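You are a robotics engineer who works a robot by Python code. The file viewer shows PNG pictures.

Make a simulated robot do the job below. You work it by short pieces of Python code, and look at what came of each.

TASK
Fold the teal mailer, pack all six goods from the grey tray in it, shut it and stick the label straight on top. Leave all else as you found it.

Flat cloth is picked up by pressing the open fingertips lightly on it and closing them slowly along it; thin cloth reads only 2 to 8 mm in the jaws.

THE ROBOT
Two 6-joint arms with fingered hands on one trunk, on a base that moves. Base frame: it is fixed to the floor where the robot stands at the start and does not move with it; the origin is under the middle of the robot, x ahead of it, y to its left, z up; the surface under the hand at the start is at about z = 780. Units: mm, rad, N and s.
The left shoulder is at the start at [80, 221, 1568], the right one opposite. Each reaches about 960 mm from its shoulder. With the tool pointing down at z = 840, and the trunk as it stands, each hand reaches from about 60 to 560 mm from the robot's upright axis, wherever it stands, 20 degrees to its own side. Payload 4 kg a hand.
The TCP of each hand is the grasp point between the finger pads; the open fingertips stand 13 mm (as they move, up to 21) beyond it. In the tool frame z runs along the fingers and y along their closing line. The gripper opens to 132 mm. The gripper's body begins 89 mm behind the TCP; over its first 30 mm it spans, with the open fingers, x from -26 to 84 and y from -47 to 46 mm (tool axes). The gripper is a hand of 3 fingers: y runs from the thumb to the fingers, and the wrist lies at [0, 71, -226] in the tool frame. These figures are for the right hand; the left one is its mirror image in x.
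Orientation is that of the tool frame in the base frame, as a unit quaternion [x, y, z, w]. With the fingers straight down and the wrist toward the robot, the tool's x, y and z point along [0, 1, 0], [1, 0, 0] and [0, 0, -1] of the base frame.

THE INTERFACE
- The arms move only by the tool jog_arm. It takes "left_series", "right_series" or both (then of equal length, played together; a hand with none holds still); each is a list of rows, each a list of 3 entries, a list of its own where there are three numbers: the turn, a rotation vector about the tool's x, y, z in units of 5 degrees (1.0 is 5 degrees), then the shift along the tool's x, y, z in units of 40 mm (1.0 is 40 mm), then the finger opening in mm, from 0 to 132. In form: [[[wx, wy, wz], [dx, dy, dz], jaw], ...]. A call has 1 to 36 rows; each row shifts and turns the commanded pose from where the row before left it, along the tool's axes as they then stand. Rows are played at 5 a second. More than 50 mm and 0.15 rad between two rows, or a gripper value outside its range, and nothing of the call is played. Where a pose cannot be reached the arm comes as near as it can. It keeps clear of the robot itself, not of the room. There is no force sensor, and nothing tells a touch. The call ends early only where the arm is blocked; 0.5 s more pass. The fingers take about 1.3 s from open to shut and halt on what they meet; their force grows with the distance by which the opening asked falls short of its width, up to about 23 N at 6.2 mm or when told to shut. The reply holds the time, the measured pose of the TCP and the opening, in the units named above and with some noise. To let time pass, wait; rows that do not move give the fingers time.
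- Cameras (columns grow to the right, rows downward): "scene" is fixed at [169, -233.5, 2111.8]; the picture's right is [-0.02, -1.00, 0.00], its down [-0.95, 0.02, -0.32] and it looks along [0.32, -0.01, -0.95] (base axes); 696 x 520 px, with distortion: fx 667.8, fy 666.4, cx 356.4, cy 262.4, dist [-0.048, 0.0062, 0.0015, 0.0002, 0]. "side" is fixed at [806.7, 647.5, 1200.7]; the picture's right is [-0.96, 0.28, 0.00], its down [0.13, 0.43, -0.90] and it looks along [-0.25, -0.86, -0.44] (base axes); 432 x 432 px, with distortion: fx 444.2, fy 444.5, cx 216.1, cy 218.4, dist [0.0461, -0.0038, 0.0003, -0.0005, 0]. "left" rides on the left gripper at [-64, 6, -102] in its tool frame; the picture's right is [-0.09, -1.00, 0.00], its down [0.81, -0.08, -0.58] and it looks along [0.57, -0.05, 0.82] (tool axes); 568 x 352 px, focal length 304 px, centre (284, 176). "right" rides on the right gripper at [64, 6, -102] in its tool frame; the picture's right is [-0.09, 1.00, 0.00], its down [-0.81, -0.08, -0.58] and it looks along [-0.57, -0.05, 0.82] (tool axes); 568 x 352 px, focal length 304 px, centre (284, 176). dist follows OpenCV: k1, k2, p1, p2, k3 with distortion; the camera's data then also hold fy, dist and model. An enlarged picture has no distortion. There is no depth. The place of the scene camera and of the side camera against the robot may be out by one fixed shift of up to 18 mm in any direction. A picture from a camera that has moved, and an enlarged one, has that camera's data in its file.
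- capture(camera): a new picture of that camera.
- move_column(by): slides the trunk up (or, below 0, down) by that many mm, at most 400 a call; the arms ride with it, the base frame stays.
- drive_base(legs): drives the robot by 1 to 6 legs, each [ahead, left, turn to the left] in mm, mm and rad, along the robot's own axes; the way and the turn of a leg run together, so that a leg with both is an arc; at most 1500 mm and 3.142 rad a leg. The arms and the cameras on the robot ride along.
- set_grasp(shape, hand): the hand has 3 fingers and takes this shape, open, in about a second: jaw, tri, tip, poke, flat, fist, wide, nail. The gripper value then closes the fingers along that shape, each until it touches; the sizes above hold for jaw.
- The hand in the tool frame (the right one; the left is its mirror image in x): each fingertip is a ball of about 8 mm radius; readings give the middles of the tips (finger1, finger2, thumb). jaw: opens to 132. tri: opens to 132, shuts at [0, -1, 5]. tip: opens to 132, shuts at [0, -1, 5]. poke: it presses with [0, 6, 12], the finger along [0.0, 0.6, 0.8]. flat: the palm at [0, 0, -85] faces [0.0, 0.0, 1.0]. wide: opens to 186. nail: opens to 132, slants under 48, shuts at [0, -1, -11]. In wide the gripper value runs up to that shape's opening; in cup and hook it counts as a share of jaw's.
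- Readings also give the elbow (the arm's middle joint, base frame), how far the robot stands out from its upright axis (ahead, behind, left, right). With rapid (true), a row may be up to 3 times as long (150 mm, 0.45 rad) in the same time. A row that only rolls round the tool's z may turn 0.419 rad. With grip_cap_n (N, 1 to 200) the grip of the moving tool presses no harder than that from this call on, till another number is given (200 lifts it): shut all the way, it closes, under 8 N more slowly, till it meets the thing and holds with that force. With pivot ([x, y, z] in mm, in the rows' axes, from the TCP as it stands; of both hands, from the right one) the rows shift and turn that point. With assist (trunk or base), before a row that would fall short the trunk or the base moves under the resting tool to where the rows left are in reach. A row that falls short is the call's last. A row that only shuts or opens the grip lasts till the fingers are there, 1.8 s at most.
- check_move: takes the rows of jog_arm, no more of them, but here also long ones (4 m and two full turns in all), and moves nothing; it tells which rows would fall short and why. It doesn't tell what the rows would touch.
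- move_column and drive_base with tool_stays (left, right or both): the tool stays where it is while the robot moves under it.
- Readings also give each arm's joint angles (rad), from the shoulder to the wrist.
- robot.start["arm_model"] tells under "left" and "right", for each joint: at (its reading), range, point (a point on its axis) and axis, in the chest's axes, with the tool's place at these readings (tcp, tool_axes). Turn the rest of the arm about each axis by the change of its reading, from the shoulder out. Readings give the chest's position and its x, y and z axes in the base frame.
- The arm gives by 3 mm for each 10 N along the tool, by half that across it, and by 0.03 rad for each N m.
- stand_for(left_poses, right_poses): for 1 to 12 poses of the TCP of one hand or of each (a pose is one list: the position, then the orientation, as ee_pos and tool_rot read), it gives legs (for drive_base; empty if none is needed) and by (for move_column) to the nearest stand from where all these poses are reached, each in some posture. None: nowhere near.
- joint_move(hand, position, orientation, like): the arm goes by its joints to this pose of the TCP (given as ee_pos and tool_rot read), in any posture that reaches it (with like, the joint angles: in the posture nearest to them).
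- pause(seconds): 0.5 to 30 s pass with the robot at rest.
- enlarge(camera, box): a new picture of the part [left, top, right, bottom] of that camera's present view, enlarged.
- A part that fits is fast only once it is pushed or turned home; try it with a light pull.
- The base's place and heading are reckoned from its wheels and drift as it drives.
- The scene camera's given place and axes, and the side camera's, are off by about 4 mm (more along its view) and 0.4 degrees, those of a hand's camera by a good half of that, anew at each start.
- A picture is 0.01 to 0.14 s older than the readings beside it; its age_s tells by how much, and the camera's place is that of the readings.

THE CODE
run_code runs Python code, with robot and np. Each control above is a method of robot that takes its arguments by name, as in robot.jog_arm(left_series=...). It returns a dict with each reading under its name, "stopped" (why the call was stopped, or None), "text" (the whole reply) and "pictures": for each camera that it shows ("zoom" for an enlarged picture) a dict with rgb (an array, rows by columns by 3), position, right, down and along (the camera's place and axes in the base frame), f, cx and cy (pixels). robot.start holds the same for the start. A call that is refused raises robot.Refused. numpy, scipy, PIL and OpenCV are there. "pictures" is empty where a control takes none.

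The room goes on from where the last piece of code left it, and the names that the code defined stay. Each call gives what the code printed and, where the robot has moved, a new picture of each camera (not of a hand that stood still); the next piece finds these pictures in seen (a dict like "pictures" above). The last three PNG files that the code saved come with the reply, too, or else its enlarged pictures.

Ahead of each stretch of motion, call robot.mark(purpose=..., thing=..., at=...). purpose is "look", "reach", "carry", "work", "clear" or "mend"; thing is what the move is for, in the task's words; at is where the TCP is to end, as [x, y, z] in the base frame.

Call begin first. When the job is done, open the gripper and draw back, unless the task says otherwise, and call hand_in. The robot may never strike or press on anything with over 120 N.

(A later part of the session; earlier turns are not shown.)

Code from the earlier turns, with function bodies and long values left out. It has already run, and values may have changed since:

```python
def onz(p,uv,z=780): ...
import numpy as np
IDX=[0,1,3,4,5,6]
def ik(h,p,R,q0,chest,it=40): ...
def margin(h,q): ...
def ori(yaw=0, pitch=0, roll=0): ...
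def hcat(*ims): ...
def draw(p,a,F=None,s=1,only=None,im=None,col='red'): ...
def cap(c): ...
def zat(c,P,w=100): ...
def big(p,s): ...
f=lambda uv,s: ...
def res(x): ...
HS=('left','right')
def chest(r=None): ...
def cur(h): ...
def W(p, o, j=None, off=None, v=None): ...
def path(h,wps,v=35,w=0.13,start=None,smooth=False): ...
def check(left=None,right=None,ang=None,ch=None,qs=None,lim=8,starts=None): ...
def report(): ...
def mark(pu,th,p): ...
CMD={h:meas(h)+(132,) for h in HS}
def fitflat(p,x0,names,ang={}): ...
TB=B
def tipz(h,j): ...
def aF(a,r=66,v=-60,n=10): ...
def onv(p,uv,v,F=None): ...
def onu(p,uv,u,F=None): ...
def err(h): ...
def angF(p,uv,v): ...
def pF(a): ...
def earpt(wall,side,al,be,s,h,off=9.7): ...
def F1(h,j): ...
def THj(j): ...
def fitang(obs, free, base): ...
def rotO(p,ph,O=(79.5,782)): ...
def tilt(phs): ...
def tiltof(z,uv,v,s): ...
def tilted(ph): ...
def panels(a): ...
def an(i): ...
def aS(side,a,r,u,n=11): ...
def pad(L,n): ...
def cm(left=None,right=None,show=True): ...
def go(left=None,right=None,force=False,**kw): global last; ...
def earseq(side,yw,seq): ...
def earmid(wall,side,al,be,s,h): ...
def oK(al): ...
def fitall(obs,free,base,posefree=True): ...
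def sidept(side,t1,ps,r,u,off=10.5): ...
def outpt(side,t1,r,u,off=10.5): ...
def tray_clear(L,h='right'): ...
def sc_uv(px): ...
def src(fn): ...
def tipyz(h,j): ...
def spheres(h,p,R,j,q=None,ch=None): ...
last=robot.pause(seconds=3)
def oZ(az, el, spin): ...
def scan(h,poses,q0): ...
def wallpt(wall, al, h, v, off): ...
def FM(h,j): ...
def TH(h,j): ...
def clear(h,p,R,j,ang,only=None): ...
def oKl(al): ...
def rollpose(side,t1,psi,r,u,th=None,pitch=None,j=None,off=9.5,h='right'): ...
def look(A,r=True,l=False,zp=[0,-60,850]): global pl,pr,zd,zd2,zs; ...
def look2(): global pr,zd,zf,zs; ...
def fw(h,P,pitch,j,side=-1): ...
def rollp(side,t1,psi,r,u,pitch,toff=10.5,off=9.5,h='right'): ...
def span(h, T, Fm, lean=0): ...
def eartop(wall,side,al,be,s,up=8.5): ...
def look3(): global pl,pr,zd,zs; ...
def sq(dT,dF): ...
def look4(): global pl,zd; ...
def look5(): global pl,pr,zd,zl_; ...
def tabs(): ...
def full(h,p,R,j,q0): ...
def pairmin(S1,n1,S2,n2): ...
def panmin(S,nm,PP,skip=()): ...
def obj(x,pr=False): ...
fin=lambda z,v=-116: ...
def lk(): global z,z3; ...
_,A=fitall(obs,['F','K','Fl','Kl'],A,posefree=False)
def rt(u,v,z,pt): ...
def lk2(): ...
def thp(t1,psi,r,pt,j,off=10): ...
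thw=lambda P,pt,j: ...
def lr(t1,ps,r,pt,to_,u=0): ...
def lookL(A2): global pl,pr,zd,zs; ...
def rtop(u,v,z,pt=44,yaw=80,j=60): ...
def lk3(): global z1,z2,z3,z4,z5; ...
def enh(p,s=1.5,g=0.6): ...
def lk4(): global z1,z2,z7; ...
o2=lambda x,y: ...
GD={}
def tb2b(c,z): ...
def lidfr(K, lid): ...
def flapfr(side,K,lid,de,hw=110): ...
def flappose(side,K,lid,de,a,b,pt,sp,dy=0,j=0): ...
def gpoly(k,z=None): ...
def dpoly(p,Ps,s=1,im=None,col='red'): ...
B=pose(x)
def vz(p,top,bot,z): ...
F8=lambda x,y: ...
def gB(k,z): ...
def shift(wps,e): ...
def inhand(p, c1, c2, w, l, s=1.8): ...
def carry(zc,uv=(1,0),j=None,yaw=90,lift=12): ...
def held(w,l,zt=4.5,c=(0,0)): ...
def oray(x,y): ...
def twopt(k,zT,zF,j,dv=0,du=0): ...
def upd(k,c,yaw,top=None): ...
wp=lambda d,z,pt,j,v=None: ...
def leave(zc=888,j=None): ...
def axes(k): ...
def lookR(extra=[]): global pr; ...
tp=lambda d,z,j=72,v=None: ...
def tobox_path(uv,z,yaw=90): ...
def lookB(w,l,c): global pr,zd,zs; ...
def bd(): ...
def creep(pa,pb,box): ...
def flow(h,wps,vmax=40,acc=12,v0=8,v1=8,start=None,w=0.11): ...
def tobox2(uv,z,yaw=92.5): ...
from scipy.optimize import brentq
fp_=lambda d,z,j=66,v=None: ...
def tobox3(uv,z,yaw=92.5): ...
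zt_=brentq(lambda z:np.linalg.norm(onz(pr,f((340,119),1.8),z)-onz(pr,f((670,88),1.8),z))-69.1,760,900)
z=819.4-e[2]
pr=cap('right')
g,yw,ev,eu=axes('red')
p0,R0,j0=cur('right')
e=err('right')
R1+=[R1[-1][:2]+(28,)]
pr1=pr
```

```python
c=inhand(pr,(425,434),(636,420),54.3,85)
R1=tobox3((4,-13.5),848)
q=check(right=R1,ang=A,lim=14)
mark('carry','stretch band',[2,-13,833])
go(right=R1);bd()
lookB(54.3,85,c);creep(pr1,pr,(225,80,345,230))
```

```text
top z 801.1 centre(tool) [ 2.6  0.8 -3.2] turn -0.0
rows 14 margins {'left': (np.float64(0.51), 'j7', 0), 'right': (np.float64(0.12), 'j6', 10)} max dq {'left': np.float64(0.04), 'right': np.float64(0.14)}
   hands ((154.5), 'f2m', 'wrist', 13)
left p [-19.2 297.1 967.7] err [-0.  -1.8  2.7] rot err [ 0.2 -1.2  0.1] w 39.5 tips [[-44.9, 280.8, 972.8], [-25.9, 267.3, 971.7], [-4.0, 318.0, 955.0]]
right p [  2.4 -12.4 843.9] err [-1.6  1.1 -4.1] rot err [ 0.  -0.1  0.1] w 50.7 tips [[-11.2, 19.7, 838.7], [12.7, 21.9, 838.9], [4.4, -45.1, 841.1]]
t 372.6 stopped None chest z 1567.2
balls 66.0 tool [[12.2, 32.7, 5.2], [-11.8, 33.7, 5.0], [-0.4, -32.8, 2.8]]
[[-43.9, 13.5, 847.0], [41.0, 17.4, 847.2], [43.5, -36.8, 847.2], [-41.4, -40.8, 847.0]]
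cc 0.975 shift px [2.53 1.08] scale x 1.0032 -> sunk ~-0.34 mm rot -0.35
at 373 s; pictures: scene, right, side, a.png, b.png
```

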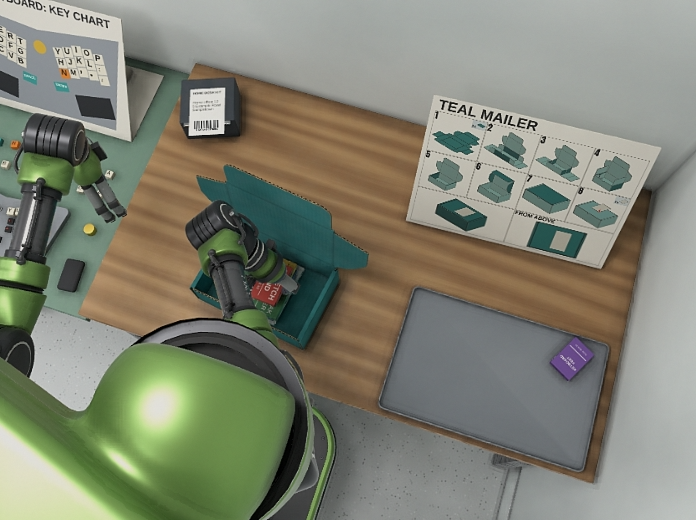

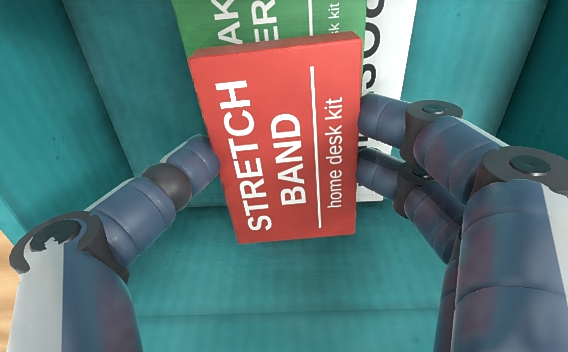

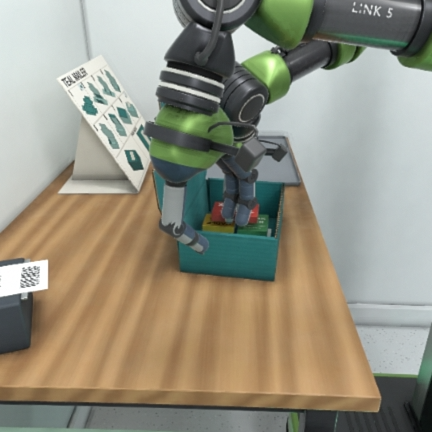

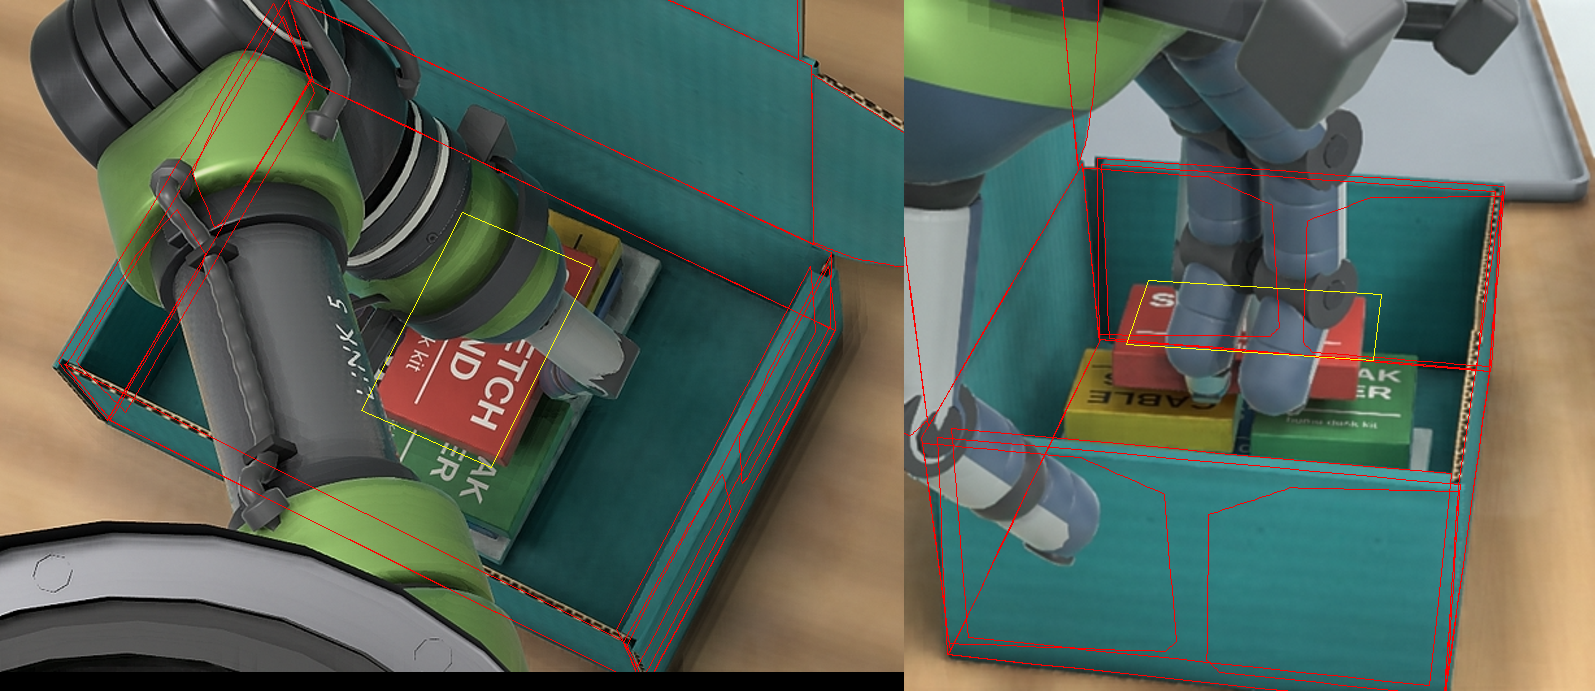

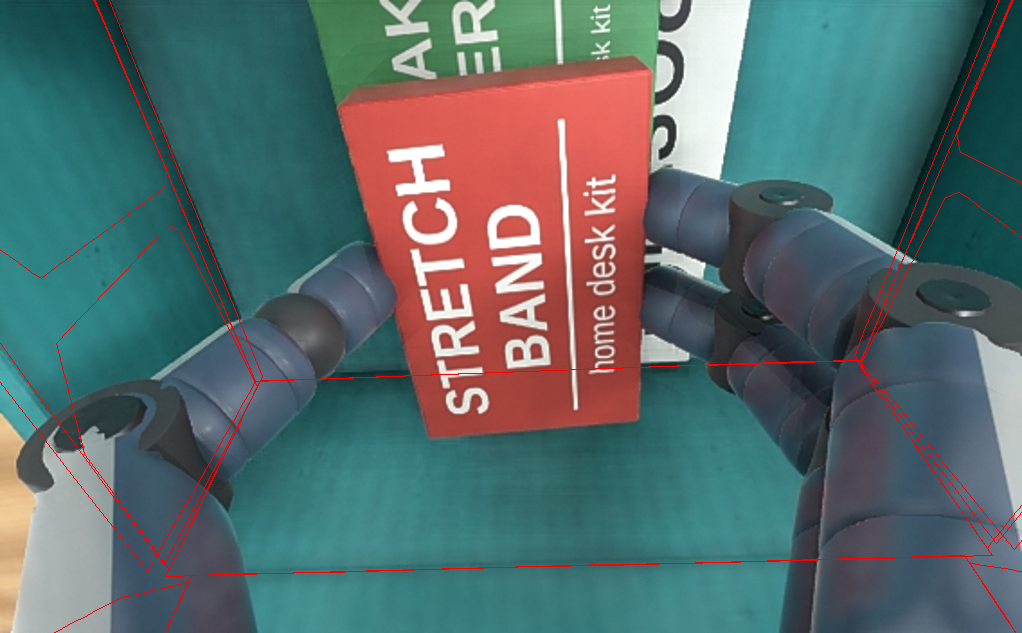

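```python
p0,R0,j0=cur('right');e=err('right');e[2]=-3.2
z=833.2-e[2]
R1=path('right',[(np.r_[p0[:2],z+3],R0,j0,9),(np.r_[p0[:2],z],R0,j0,3)])
R1+=[R1[-1][:2]+(64,)]
go(right=R1)
pr=cap('right');draw(pr,A,s=1.8).save('b.png');creep(pr1,pr,(225,80,345,230))
g,yw,ev,eu=axes('purple');print(g,yw)
ch0=chest();q0=np.array(last['right_joint angles'])
for d in (0,70,85,100):
  for z in (799+ (0 if d else 85),):
    ch=(ch0[0]-[0,0,d],ch0[1]);q,e_=ik('right',B(g+[0,0,z]),B.R@ori(yw,0,0),q0,ch,it=150);print(d,z,round(e_*300,1),q.round(2))
```

```text
left p [-19.3 297.  967.8] err [-0.1 -1.8  2.8] rot err [ 0.2 -1.2  0.1] w 39.5 tips [[-45.0, 280.8, 972.9], [-26.0, 267.3, 971.8], [-4.1, 318.0, 955.1]]
right p [  1.9 -12.9 832.7] err [-2.1  0.6 -3.7] rot err [ 0.1 -0.1  0.1] w 63.2 tips [[-12.1, 26.4, 827.8], [11.6, 26.6, 827.7], [4.4, -54.3, 828.5]]
t 374.2 stopped None chest z 1567.2
cc 0.971 shift px [3.4 0.3] scale x 1.0060 -> sunk ~-0.63 mm rot 0.16
[ 140.39671161 -612.18019765    0.        ] 68.65073668435495
0 884 0.0 [ 0.77  0.6   0.    0.56 -0.77 -1.11 -1.48]
70 799 0.0 [ 0.77  0.69  0.    0.34 -0.83 -1.01 -1.37]
85 799 0.0 [ 0.77  0.6   0.    0.56 -0.77 -1.11 -1.48]
100 799 0.0 [ 0.77  0.55  0.    0.69 -0.74 -1.17 -1.54]
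at 374 s; pictures: scene, right, side, b.png
```

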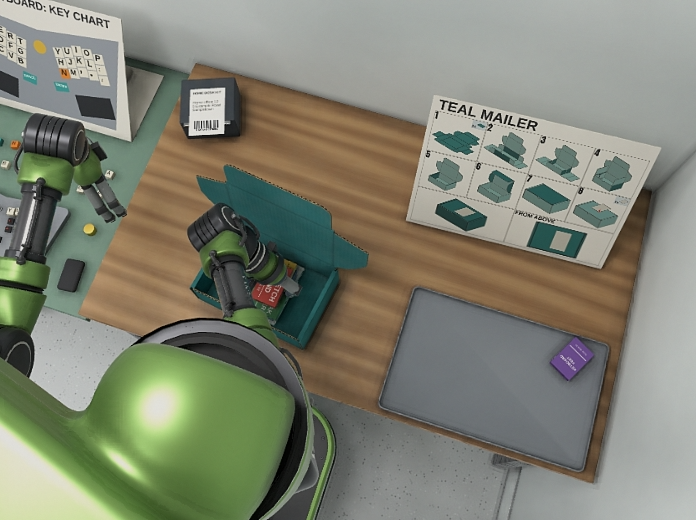

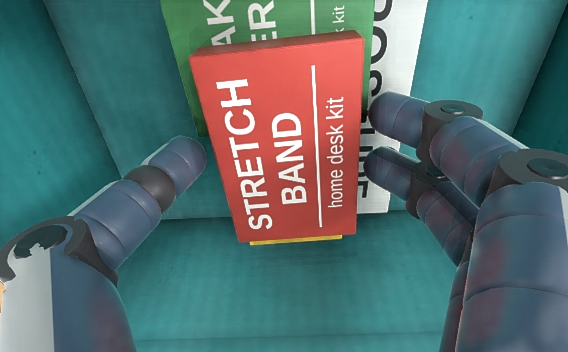

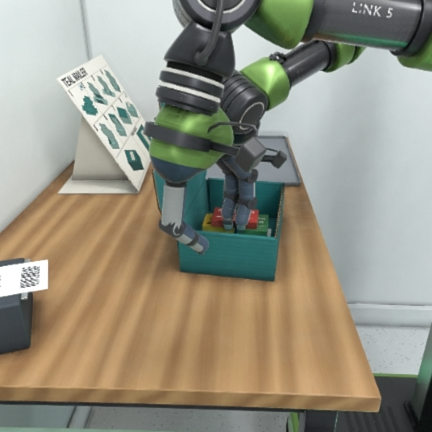

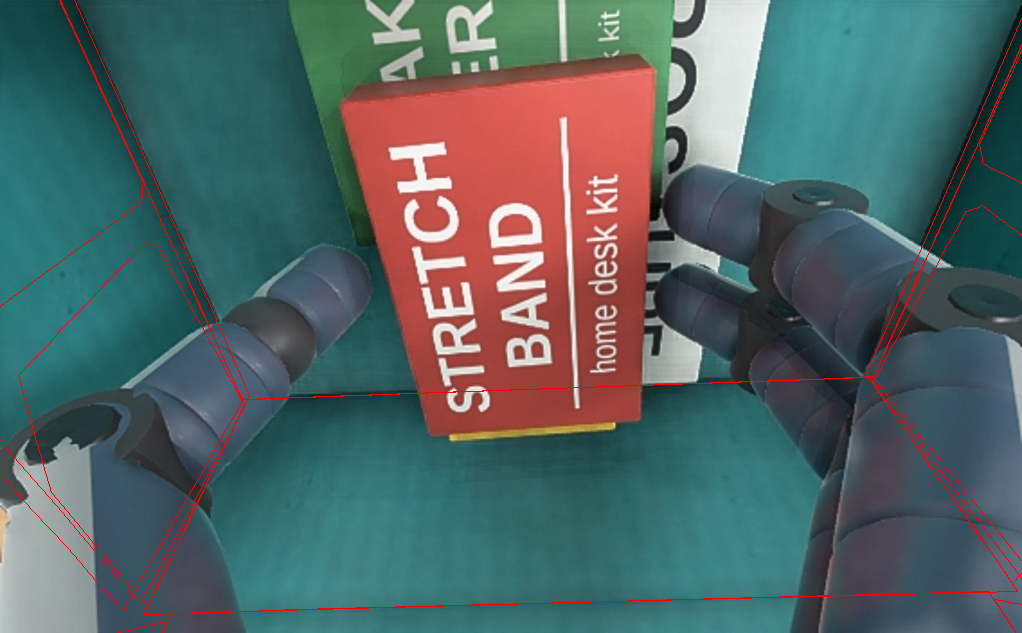

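```python
done={'white','blue','green','yellow','red'}
p0,R0,j0=cur('right')
R1=flow('right',[(np.r_[p0[:2],868],R0,64),W([2,-55,889],(90,0,0),64),W([25,-220,895],(85,0,0),64),W([85,-460,908],(74,0,0),64),W(g+[0,0,915],(yw,0,0),64)],vmax=42,v0=14,v1=14)
q=check(right=R1,ang=A,lim=12)
mark('reach','keyboard feet',g+[0,0,799])
go(right=R1)
def column(by):
    global last
    z0=last['chest position'][2]
    last=robot.move_column(by=by)
    for h in HS: CMD[h]=(CMD[h][0]+[0,0,by],)+tuple(CMD[h][1:])
    report()
column(-90)
lookR()
```

```text
rows 18 margins {'left': (np.float64(0.51), 'j7', 0), 'right': (np.float64(0.09), 'j6', 2)} max dq {'left': np.float64(0.04), 'right': np.float64(0.15)}
   hands ((155.6), 'f2m', 'wrist', 0)
left p [-18.2 295.1 968.5] err [ 1.  -3.7  3.5] rot err [ 0.3 -1.3  0.3] w 39.5 tips [[-43.9, 278.7, 973.6], [-24.8, 265.3, 972.5], [-3.1, 316.1, 955.8]]
right p [ 141.8 -611.2  912.6] err [ 1.4  1.  -2.4] rot err [ 0.4 -0.2  0.3] w 63.5 tips [[144.7, -569.6, 907.9], [166.5, -578.9, 907.8], [127.5, -650.1, 908.2]]
t 379.1 stopped None chest z 1568.0
left p [-18.5 294.6 879.3] err [ 0.6 -4.2  4.3] rot err [ 0.3 -1.3  0.3] w 39.5 tips [[-44.2, 278.2, 884.4], [-25.1, 264.8, 883.3], [-3.4, 315.6, 866.6]]
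right p [ 141.1 -611.3  823.2] err [ 0.8  0.9 -1.8] rot err [ 0.4 -0.2  0.3] w 63.5 tips [[144.1, -569.7, 818.5], [165.9, -579.0, 818.4], [126.8, -650.2, 818.8]]
t 380.9 stopped None chest z 1478.4
at 381 s; pictures: scene, right, left, side, b.png
```

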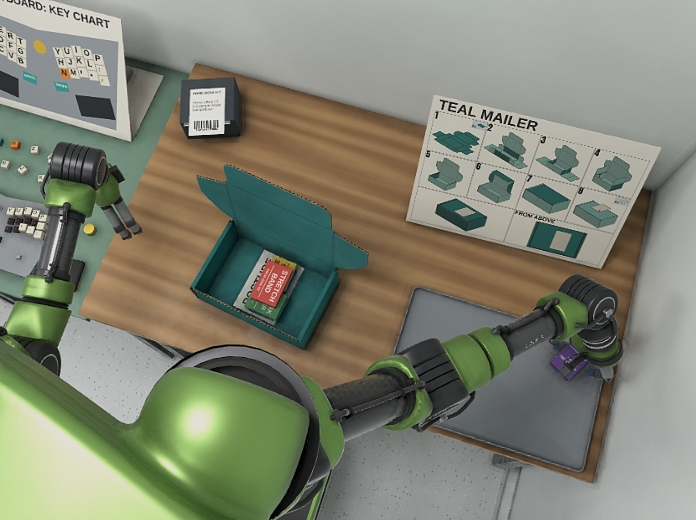

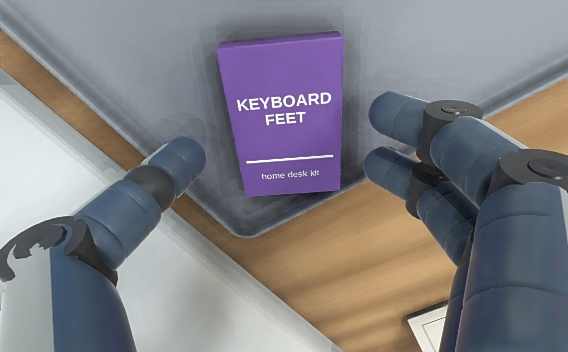

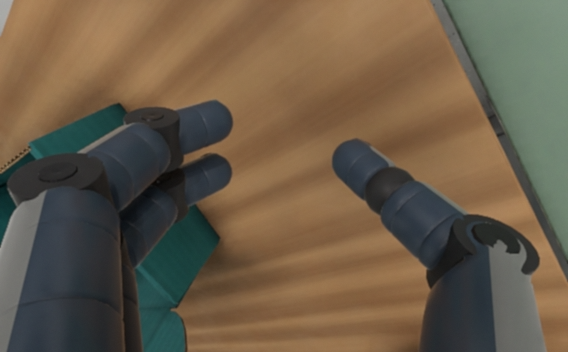

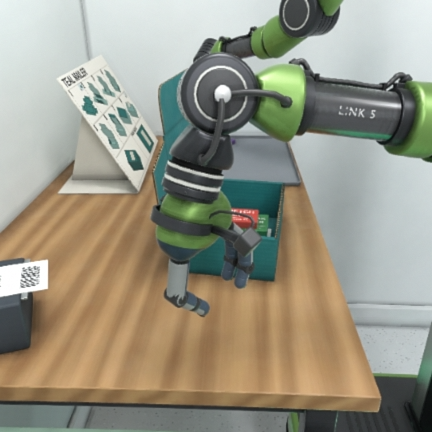

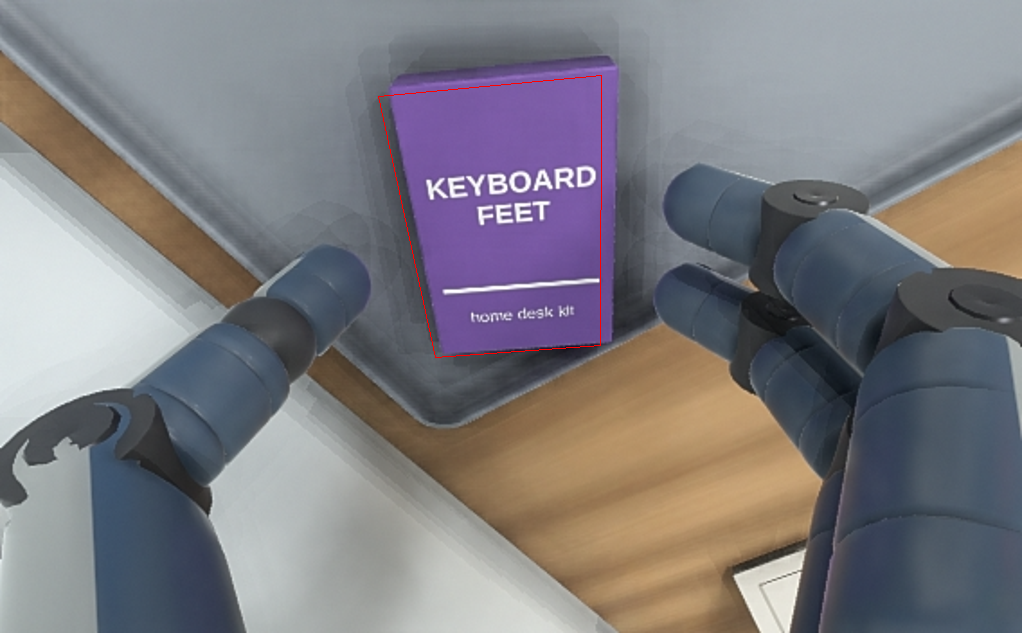

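```python
cs=((391,91),(618,69),(611,341),(441,354))
Y=np.array([TB.inv(onz(pr,f(x,1.8),799.5)) for x in cs]);print(Y.round(1),[round(np.linalg.norm(Y[i]-Y[i-1]),1) for i in range(4)])
l_=(Y[2]-Y[1]+Y[3]-Y[0]);upd('purple',Y.mean(0)[:2],np.degrees(np.arctan2(l_[1],l_[0]))+90);print(GD['purple'])
g,yw,ev,eu=axes('purple');e=err('right');e[2]=-3
R1=path('right',[W(g+[0,0,807]-e,(yw,0,0),61,v=9),W(g+[0,0,799]-e,(yw,0,0),60,v=4)])
R1+=[R1[-1][:2]+(22,)]
go(right=R1,grip_cap_n=16)
bd();lookR();pr1=pr
```

```text
[[   3.6 -658.2  799.5]
 [  27.8 -616.   799.5]
 [  90.9 -652.5  799.5]
 [  66.4 -695.5  799.5]] [np.float64(73.0), np.float64(48.7), np.float64(72.9), np.float64(49.5)]
{'c': array([  47.20801209, -655.56250068]), 'yaw': np.float64(59.61733353451959), 'w': np.float64(48.623184224402316), 'l': np.float64(74.01961175531048), 'top': 796.5867748073974}
left p [-18.5 295.3 878.5] err [ 0.6 -3.6  3.5] rot err [ 0.3 -1.3  0.3] w 39.5 tips [[-44.2, 278.9, 883.6], [-25.1, 265.5, 882.5], [-3.4, 316.3, 865.8]]
right p [ 140.1 -608.2  799.5] err [ 1.1  1.6 -2.5] rot err [ 0.5 -0.2  0.4] w 45.3 tips [[140.2, -574.1, 794.9], [162.4, -584.0, 794.7], [129.1, -636.4, 794.6]]
t 383.1 stopped None chest z 1478.3
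balls 61.5 tool [[12.4, 31.7, 4.9], [-11.9, 30.6, 5.1], [0.0, -30.3, 4.6]]
at 383 s; pictures: scene, right, side, b.png
```

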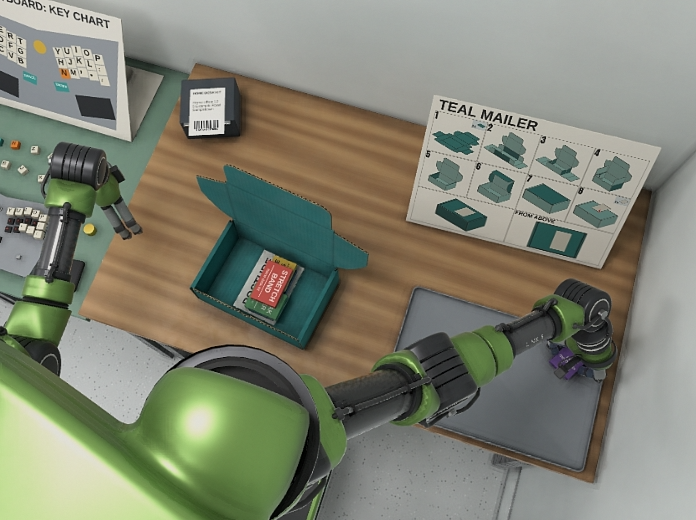

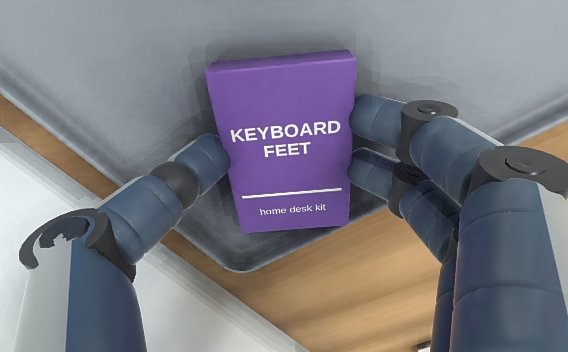

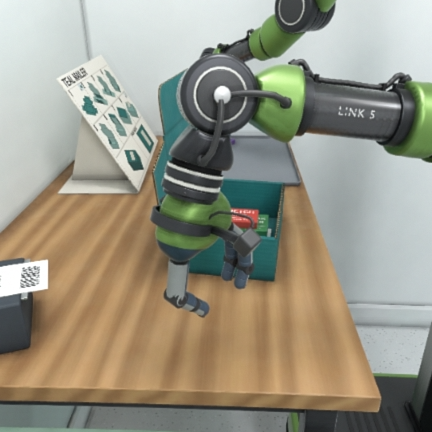

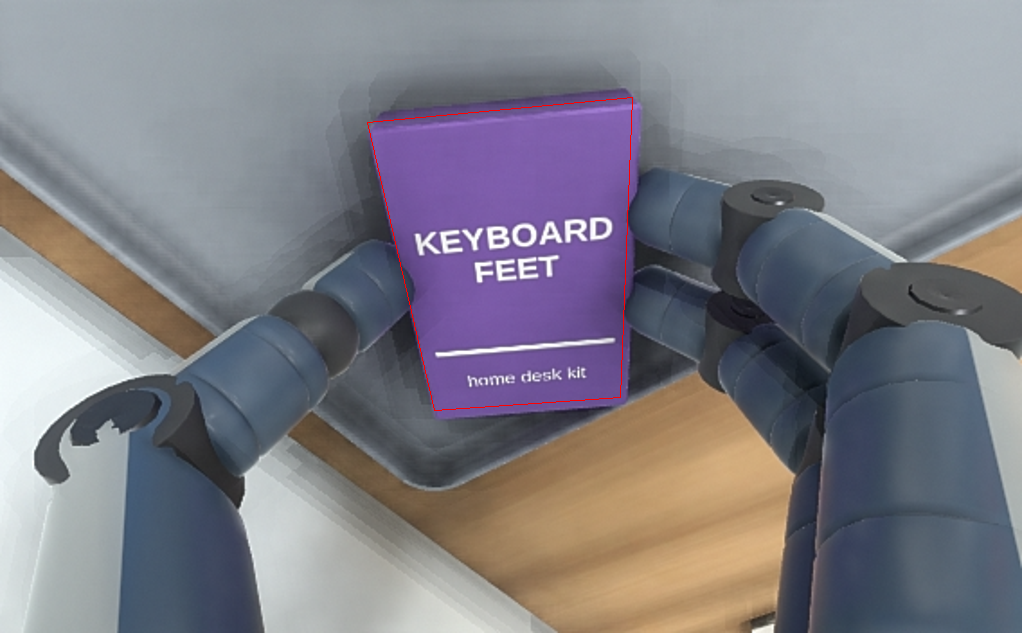

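```python
c=inhand(pr,(435,418),(628,404),48.8,73.5)
mark('carry','keyboard feet',[2,-13,846])
column(90)
pr=cap('right');creep(pr1,pr,(222,85,348,222))
p0,R0,j0=cur('right')
R1=flow('right',[W([90,-480,893],(75,0,0)),W([20,-220,891],(88,0,0)),W([6,-100,890],(92,0,0)),W([3,-24,876],(92.5,0,0)),W([3,-13.5,861],(92.5,0,0))],vmax=40,v0=10)
q=check(right=R1,ang=A,lim=14)
assert last['right_width']>42
go(right=R1);bd()
lookB(48.8,73.5,c);creep(pr1,pr,(222,85,348,222))
```

```text
top z 802.5 centre(tool) [ 1.3 -0.1 -3. ] turn -0.0
left p [-20.1 295.2 967.3] err [-0.9 -3.7  2.3] rot err [ 0.3 -1.2  0.2] w 39.5 tips [[-45.7, 278.9, 972.4], [-26.7, 265.4, 971.3], [-4.9, 316.2, 954.5]]
right p [ 140.  -608.8  888.6] err [ 0.9  1.  -3.4] rot err [ 0.5 -0.2  0.4] w 44.9 tips [[140.1, -574.7, 884.0], [162.3, -584.6, 883.8], [129.0, -637.0, 883.7]]
t 384.7 stopped None chest z 1566.9
cc 0.816 shift px [ 1.11 -0.29] scale x 0.9922 -> sunk ~0.82 mm rot -0.05
rows 19 margins {'left': (np.float64(0.51), 'j7', 18), 'right': (np.float64(0.12), 'j6', 16)} max dq {'left': np.float64(0.03), 'right': np.float64(0.16)}
   hands ((157.9), 'f2m', 'wrist', 18)
left p [-20.2 297.4 967. ] err [-1.  -1.5  2. ] rot err [ 0.2 -1.3  0.2] w 39.5 tips [[-45.9, 281.1, 972.1], [-26.8, 267.6, 971.0], [-5.0, 318.3, 954.3]]
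right p [  2.  -12.7 858.6] err [-1.   0.8 -2.4] rot err [0.1 0.  0.1] w 44.6 tips [[-11.4, 17.2, 853.9], [12.5, 18.5, 853.6], [3.4, -42.9, 853.9]]
t 389.5 stopped None chest z 1567.7
balls 60.9 tool [[12.1, 30.5, 4.8], [-11.9, 30.6, 5.1], [0.0, -30.3, 4.6]]
[[-37.1, 9.9, 861.6], [36.3, 13.2, 861.6], [38.6, -35.5, 861.5], [-34.8, -38.9, 861.5]]
cc 0.932 shift px [-0.59  0.45] scale x 0.9961 -> sunk ~0.41 mm rot -0.04
at 390 s; pictures: scene, right, left, side, a.png, b.png
```

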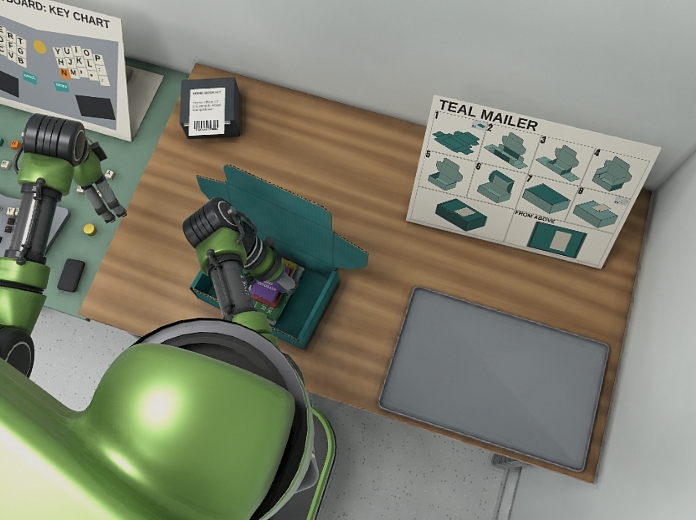

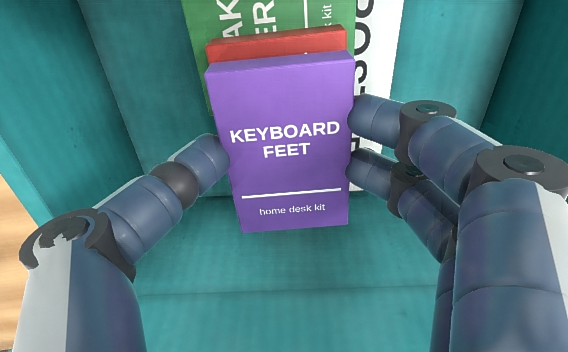

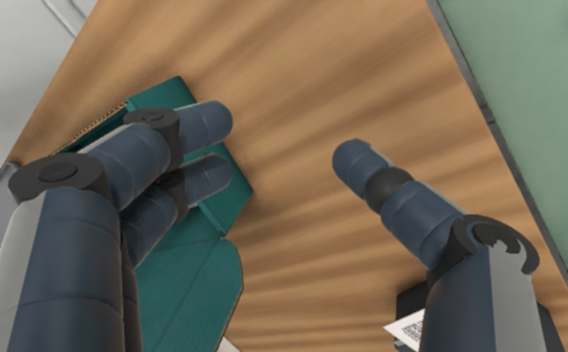

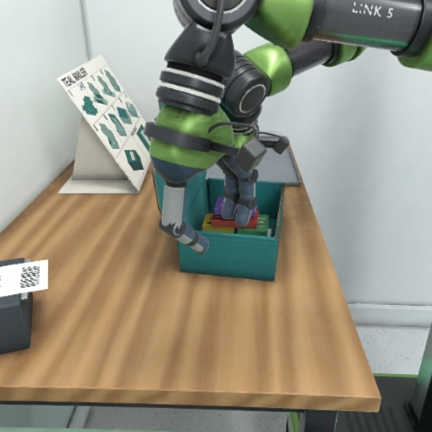

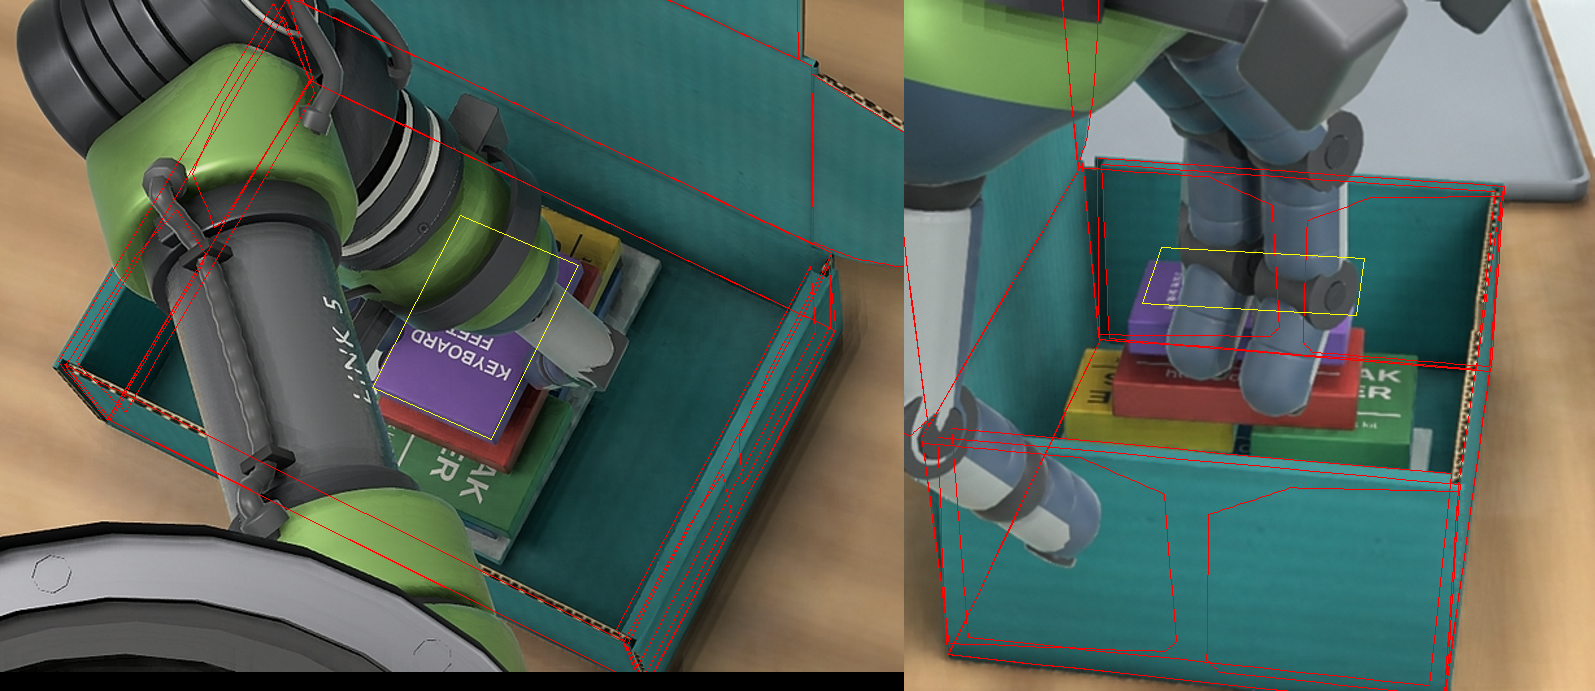

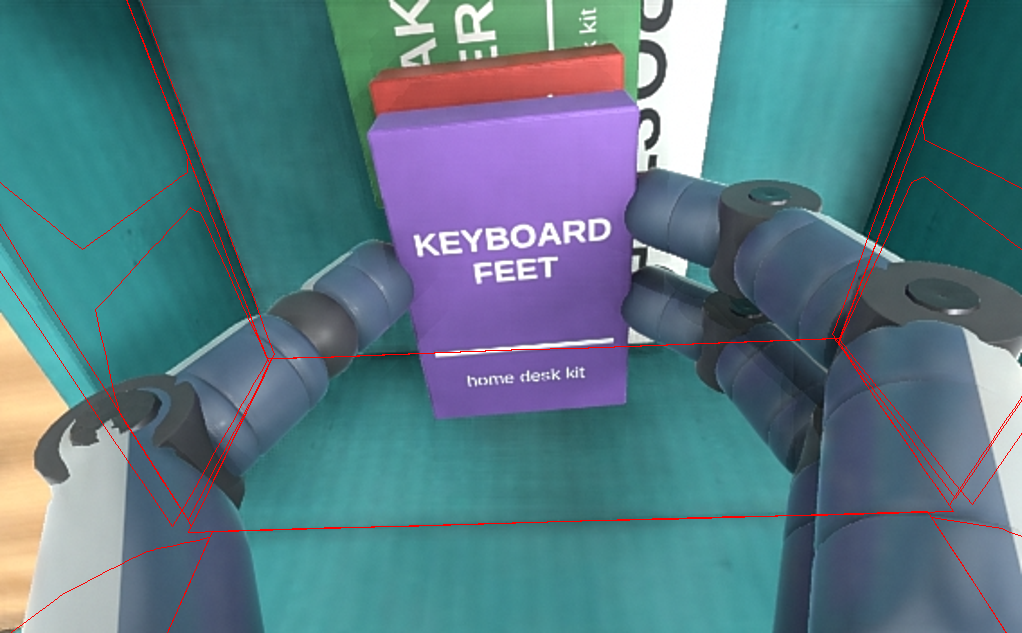

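```python
p0,R0,j0=cur('right');e=err('right');e[2]=-3.0
z=848.3-e[2]
R1=path('right',[(np.r_[p0[:2],z+3],R0,j0,9),(np.r_[p0[:2],z],R0,j0,3)])
R1+=[R1[-1][:2]+(60,)]
go(right=R1)
pr=cap('right');draw(pr,A,s=1.8).save('b.png');creep(pr1,pr,(222,85,348,222))
zs=zat('scene',[40,0,930],280);zd=zat('side',[60,0,930],300)
hcat(draw(zs,A,s=1.4),draw(zd,A,s=1.7)).save('a.png')
```

```text
left p [-20.2 297.4 967. ] err [-1.  -1.5  2. ] rot err [ 0.2 -1.3  0.2] w 39.5 tips [[-45.9, 281.1, 972.1], [-26.8, 267.6, 971.0], [-5.0, 318.3, 954.3]]
right p [  0.9 -11.6 850. ] err [-2.1  1.9 -1.3] rot err [0.1 0.  0.1] w 59.8 tips [[-13.6, 25.5, 845.2], [11.1, 26.8, 845.0], [2.7, -50.8, 845.8]]
t 391.0 stopped None chest z 1567.7
cc 0.933 shift px [-1.33 -2.04] scale x 0.9856 -> sunk ~1.51 mm rot 0.77
at 391 s; pictures: scene, right, side, b.png, a.png
```

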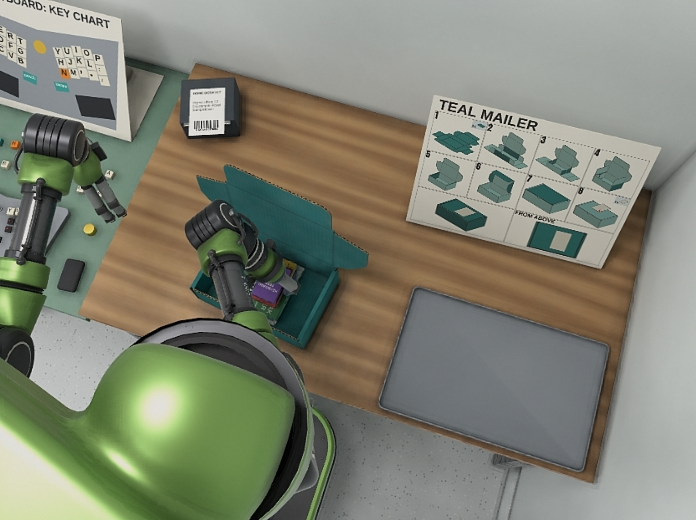

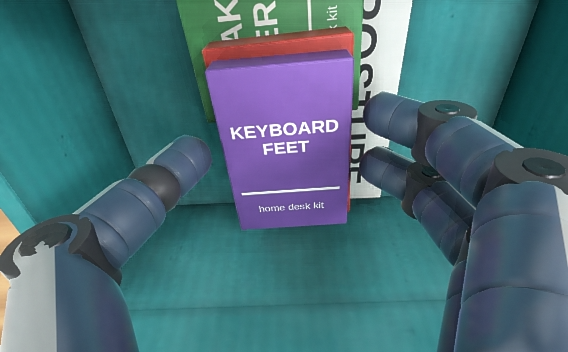

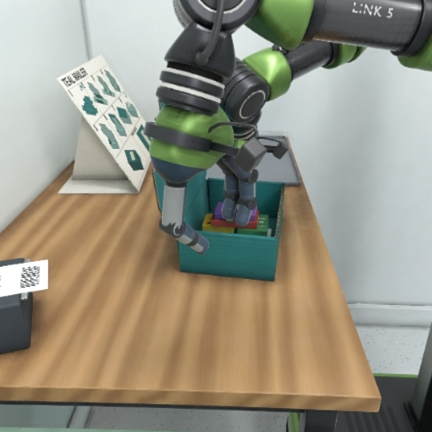

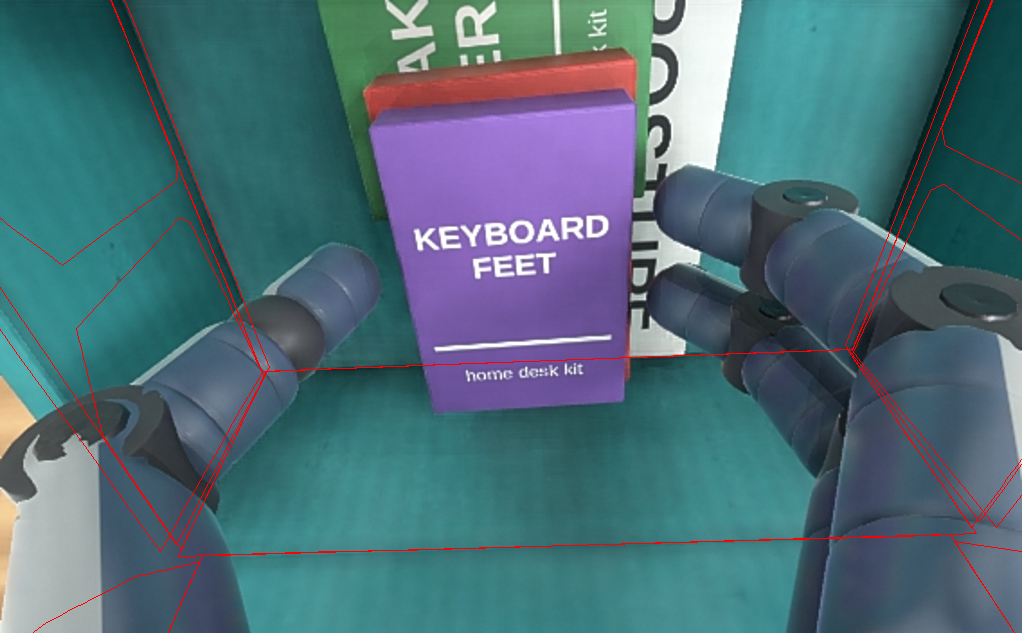

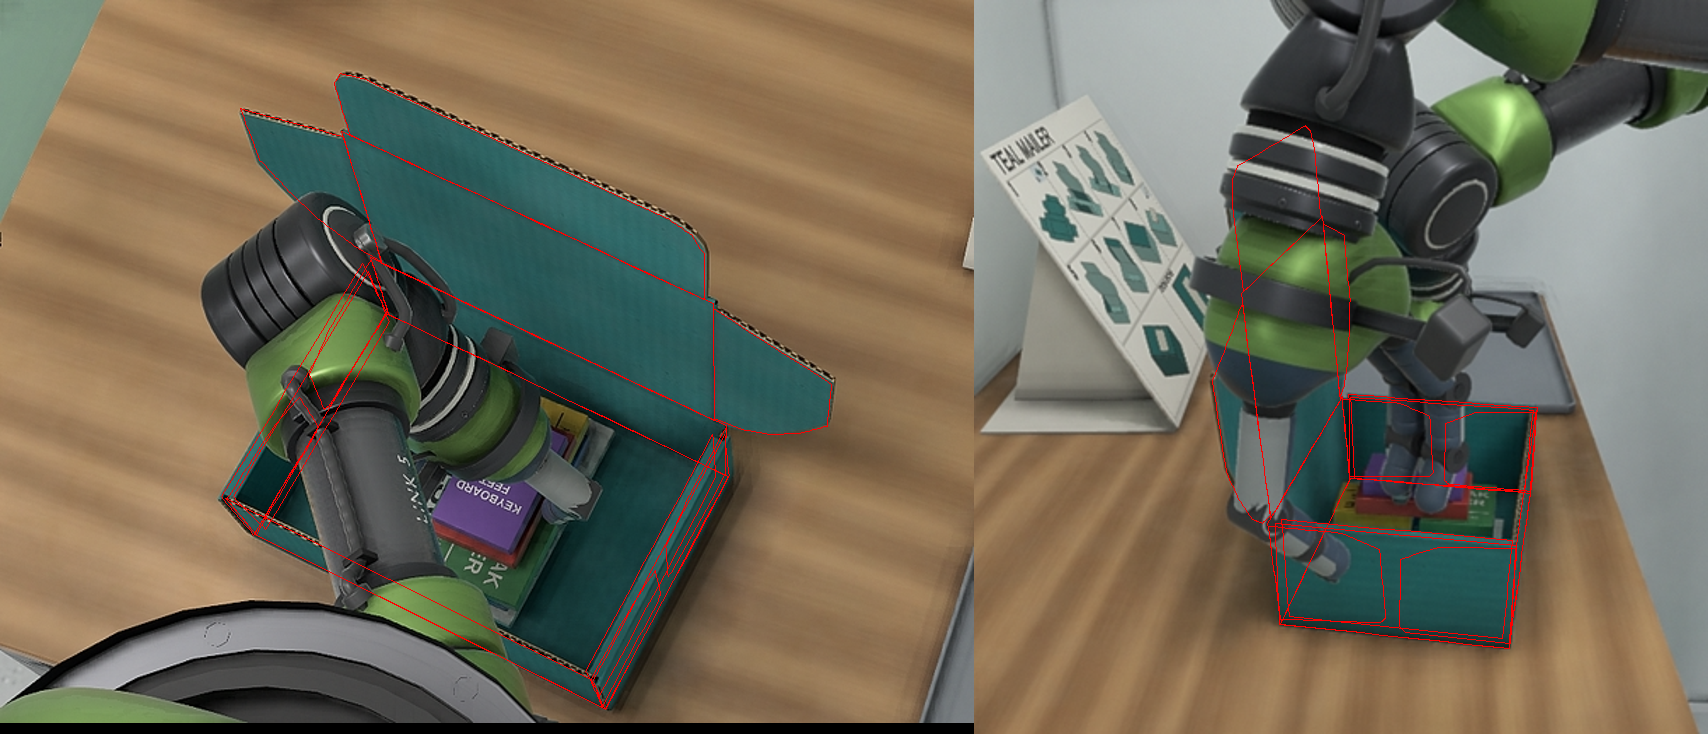

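```python
ch=chest();print(B.inv(zs['position']))
def angs(lid,de,T=0,**k): return dict(A,lid=lid,Dl=de,Dr=de,T=T,**k)
QF={'left':np.array([-0.19,0.01,0,1.69,-0.06,-1.09,-2.5]),'right':np.array([-0.15,-0.09,0,1.79,-0.17,-1.11,-2.5])}
def ev1(h,sd,lid,de,a,b,pt,sp,dy,j=3):
    p,R,j,_=flappose(sd,85.5,lid,de,a,b,pt,sp,dy,j);q,e=ik(h,B(p),B.R@R,QF[h],ch,it=100)
    S,nm=spheres(h,p,R,j,q,ch);PP=panels(angs(lid,de));fl='Dl' if sd>0 else 'Dr'
    o=panmin(S,nm,{k:v for k,v in PP.items() if k!=fl})
    o2=panmin(S,nm,{fl:PP[fl]},skip=[(n,'*') for n in('f1tip','f2tip','thtip','f1d','f2d','thd')])
    w=p+R@[0,71,-226.]
    return '%s e%.0f m%.2f/j%d clr %.0f %s-%s | %.0f %s w%s'%(h[0],e*300,margin(h,q).min(),IDX[margin(h,q).argmin()]+1,o[0],o[1],o[2],o2[0],o2[1],w.round(-1).astype(int).tolist())
for lid,de,pt,sp,dy in((0,8,5,0,10),(0,8,10,10,10),(0,50,12,15,2),(0,98,12,20,0),(0,98,18,25,0),(20,98,12,10,0),(20,98,18,15,0),(44,98,12,0,0),(44,98,18,0,0),(44,98,18,-10,0),(44,98,25,-15,0)):
    print((lid,de,pt,sp,dy),ev1('left',1,lid,de,48,105,pt,sp,dy),'||',ev1('right',-1,lid,de,48,105,pt,sp,dy))
```

```text
[-266.80858485 -345.30976542 2106.25717115]
(0, 8, 5, 0, 10) l e0 m0.35/j7 clr 13 blk-T | 12 f2m w[60, 140, 1200] || r e0 m0.46/j7 clr 13 blk-T | 12 f2m w[60, -140, 1200]
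(0, 8, 10, 10, 10) l e0 m0.26/j7 clr 26 f2tip-lid | 10 f2m w[60, 190, 1200] || r e0 m0.36/j7 clr 26 f2tip-lid | 10 f2m w[60, -190, 1200]
(0, 50, 12, 15, 2) l e0 m0.68/j6 clr 28 f2tip-lid | 11 f2m w[10, 160, 1200] || r e0 m0.64/j4 clr 28 f2tip-lid | 11 f2m w[10, -160, 1200]
(0, 98, 12, 20, 0) l e0 m0.29/j6 clr 26 f2tip-lid | 12 f1m w[-10, 70, 1200] || r e0 m0.21/j6 clr 26 f2tip-lid | 12 f1m w[-10, -70, 1200]
(0, 98, 18, 25, 0) l e0 m0.44/j6 clr 27 f2tip-lid | 9 f1m w[-40, 90, 1190] || r e0 m0.37/j6 clr 27 f2tip-lid | 9 f1m w[-40, -90, 1190]
(20, 98, 12, 10, 0) l e0 m0.48/j6 clr 25 f2tip-lid | 11 f2m w[-90, 80, 1170] || r e0 m0.37/j6 clr 25 f2tip-lid | 11 f2m w[-90, -80, 1170]
(20, 98, 18, 15, 0) l e0 m0.67/j6 clr 26 f2tip-lid | 9 f2m w[-110, 100, 1160] || r e0 m0.56/j6 clr 26 f2tip-lid | 9 f2m w[-110, -100, 1160]
(44, 98, 12, 0, 0) l e0 m0.75/j6 clr 18 blk-T | 10 f2m w[-170, 80, 1100] || r e0 m0.54/j6 clr 18 blk-T | 10 f2m w[-170, -80, 1100]
(44, 98, 18, 0, 0) l e0 m0.71/j2 clr 21 f2m-T | 7 f2m w[-170, 110, 1100] || r e0 m0.63/j2 clr 21 f2m-T | 7 f2m w[-170, -110, 1100]
(44, 98, 18, -10, 0) l e0 m0.76/j4 clr 8 palm-T | 6 f2m w[-140, 110, 1120] || r e0 m0.66/j2 clr 8 palm-T | 6 f2m w[-140, -110, 1120]
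(44, 98, 25, -15, 0) l e0 m0.75/j4 clr 8 f2p-T | 2 f2m w[-120, 140, 1120] || r e0 m0.64/j2 clr 8 f2p-T | 2 f2m w[-120, -140, 1120]
at 391 s; pictures: none, as the robot has not moved
```

```python
z1=zat('scene',[70,-112,862],45);z2=zat('scene',[70,112,862],45)
def vlines(p,s,side):
    im=draw(p,A,s=s,only=['lid','Dl','Dr'])
    for v,col in((110,'yellow'),(112.5,'cyan'),(121,'white')): dpoly(p,[B(np.array([[30,side*v,861.5],[80,side*v,861.5]]))],s,im,col)
    return im
hcat(vlines(z2,1.3,1),vlines(z1,1.3,-1)).save('a.png')
z3=zat('scene',[-70,-112,862],45);z4=zat('scene',[-70,112,862],45)
def vl2(p,s,side):
    im=big(p,s)
    for v,col in((110,'yellow'),(112.5,'cyan'),(121,'white')): dpoly(p,[B(np.array([[-30,side*v,861.5],[-80,side*v,861.5]]))],s,im,col)
    return im
hcat(vl2(z4,1.3,1),vl2(z3,1.3,-1)).save('b.png')
```

```text
at 391 s; pictures: a.png, b.png
```

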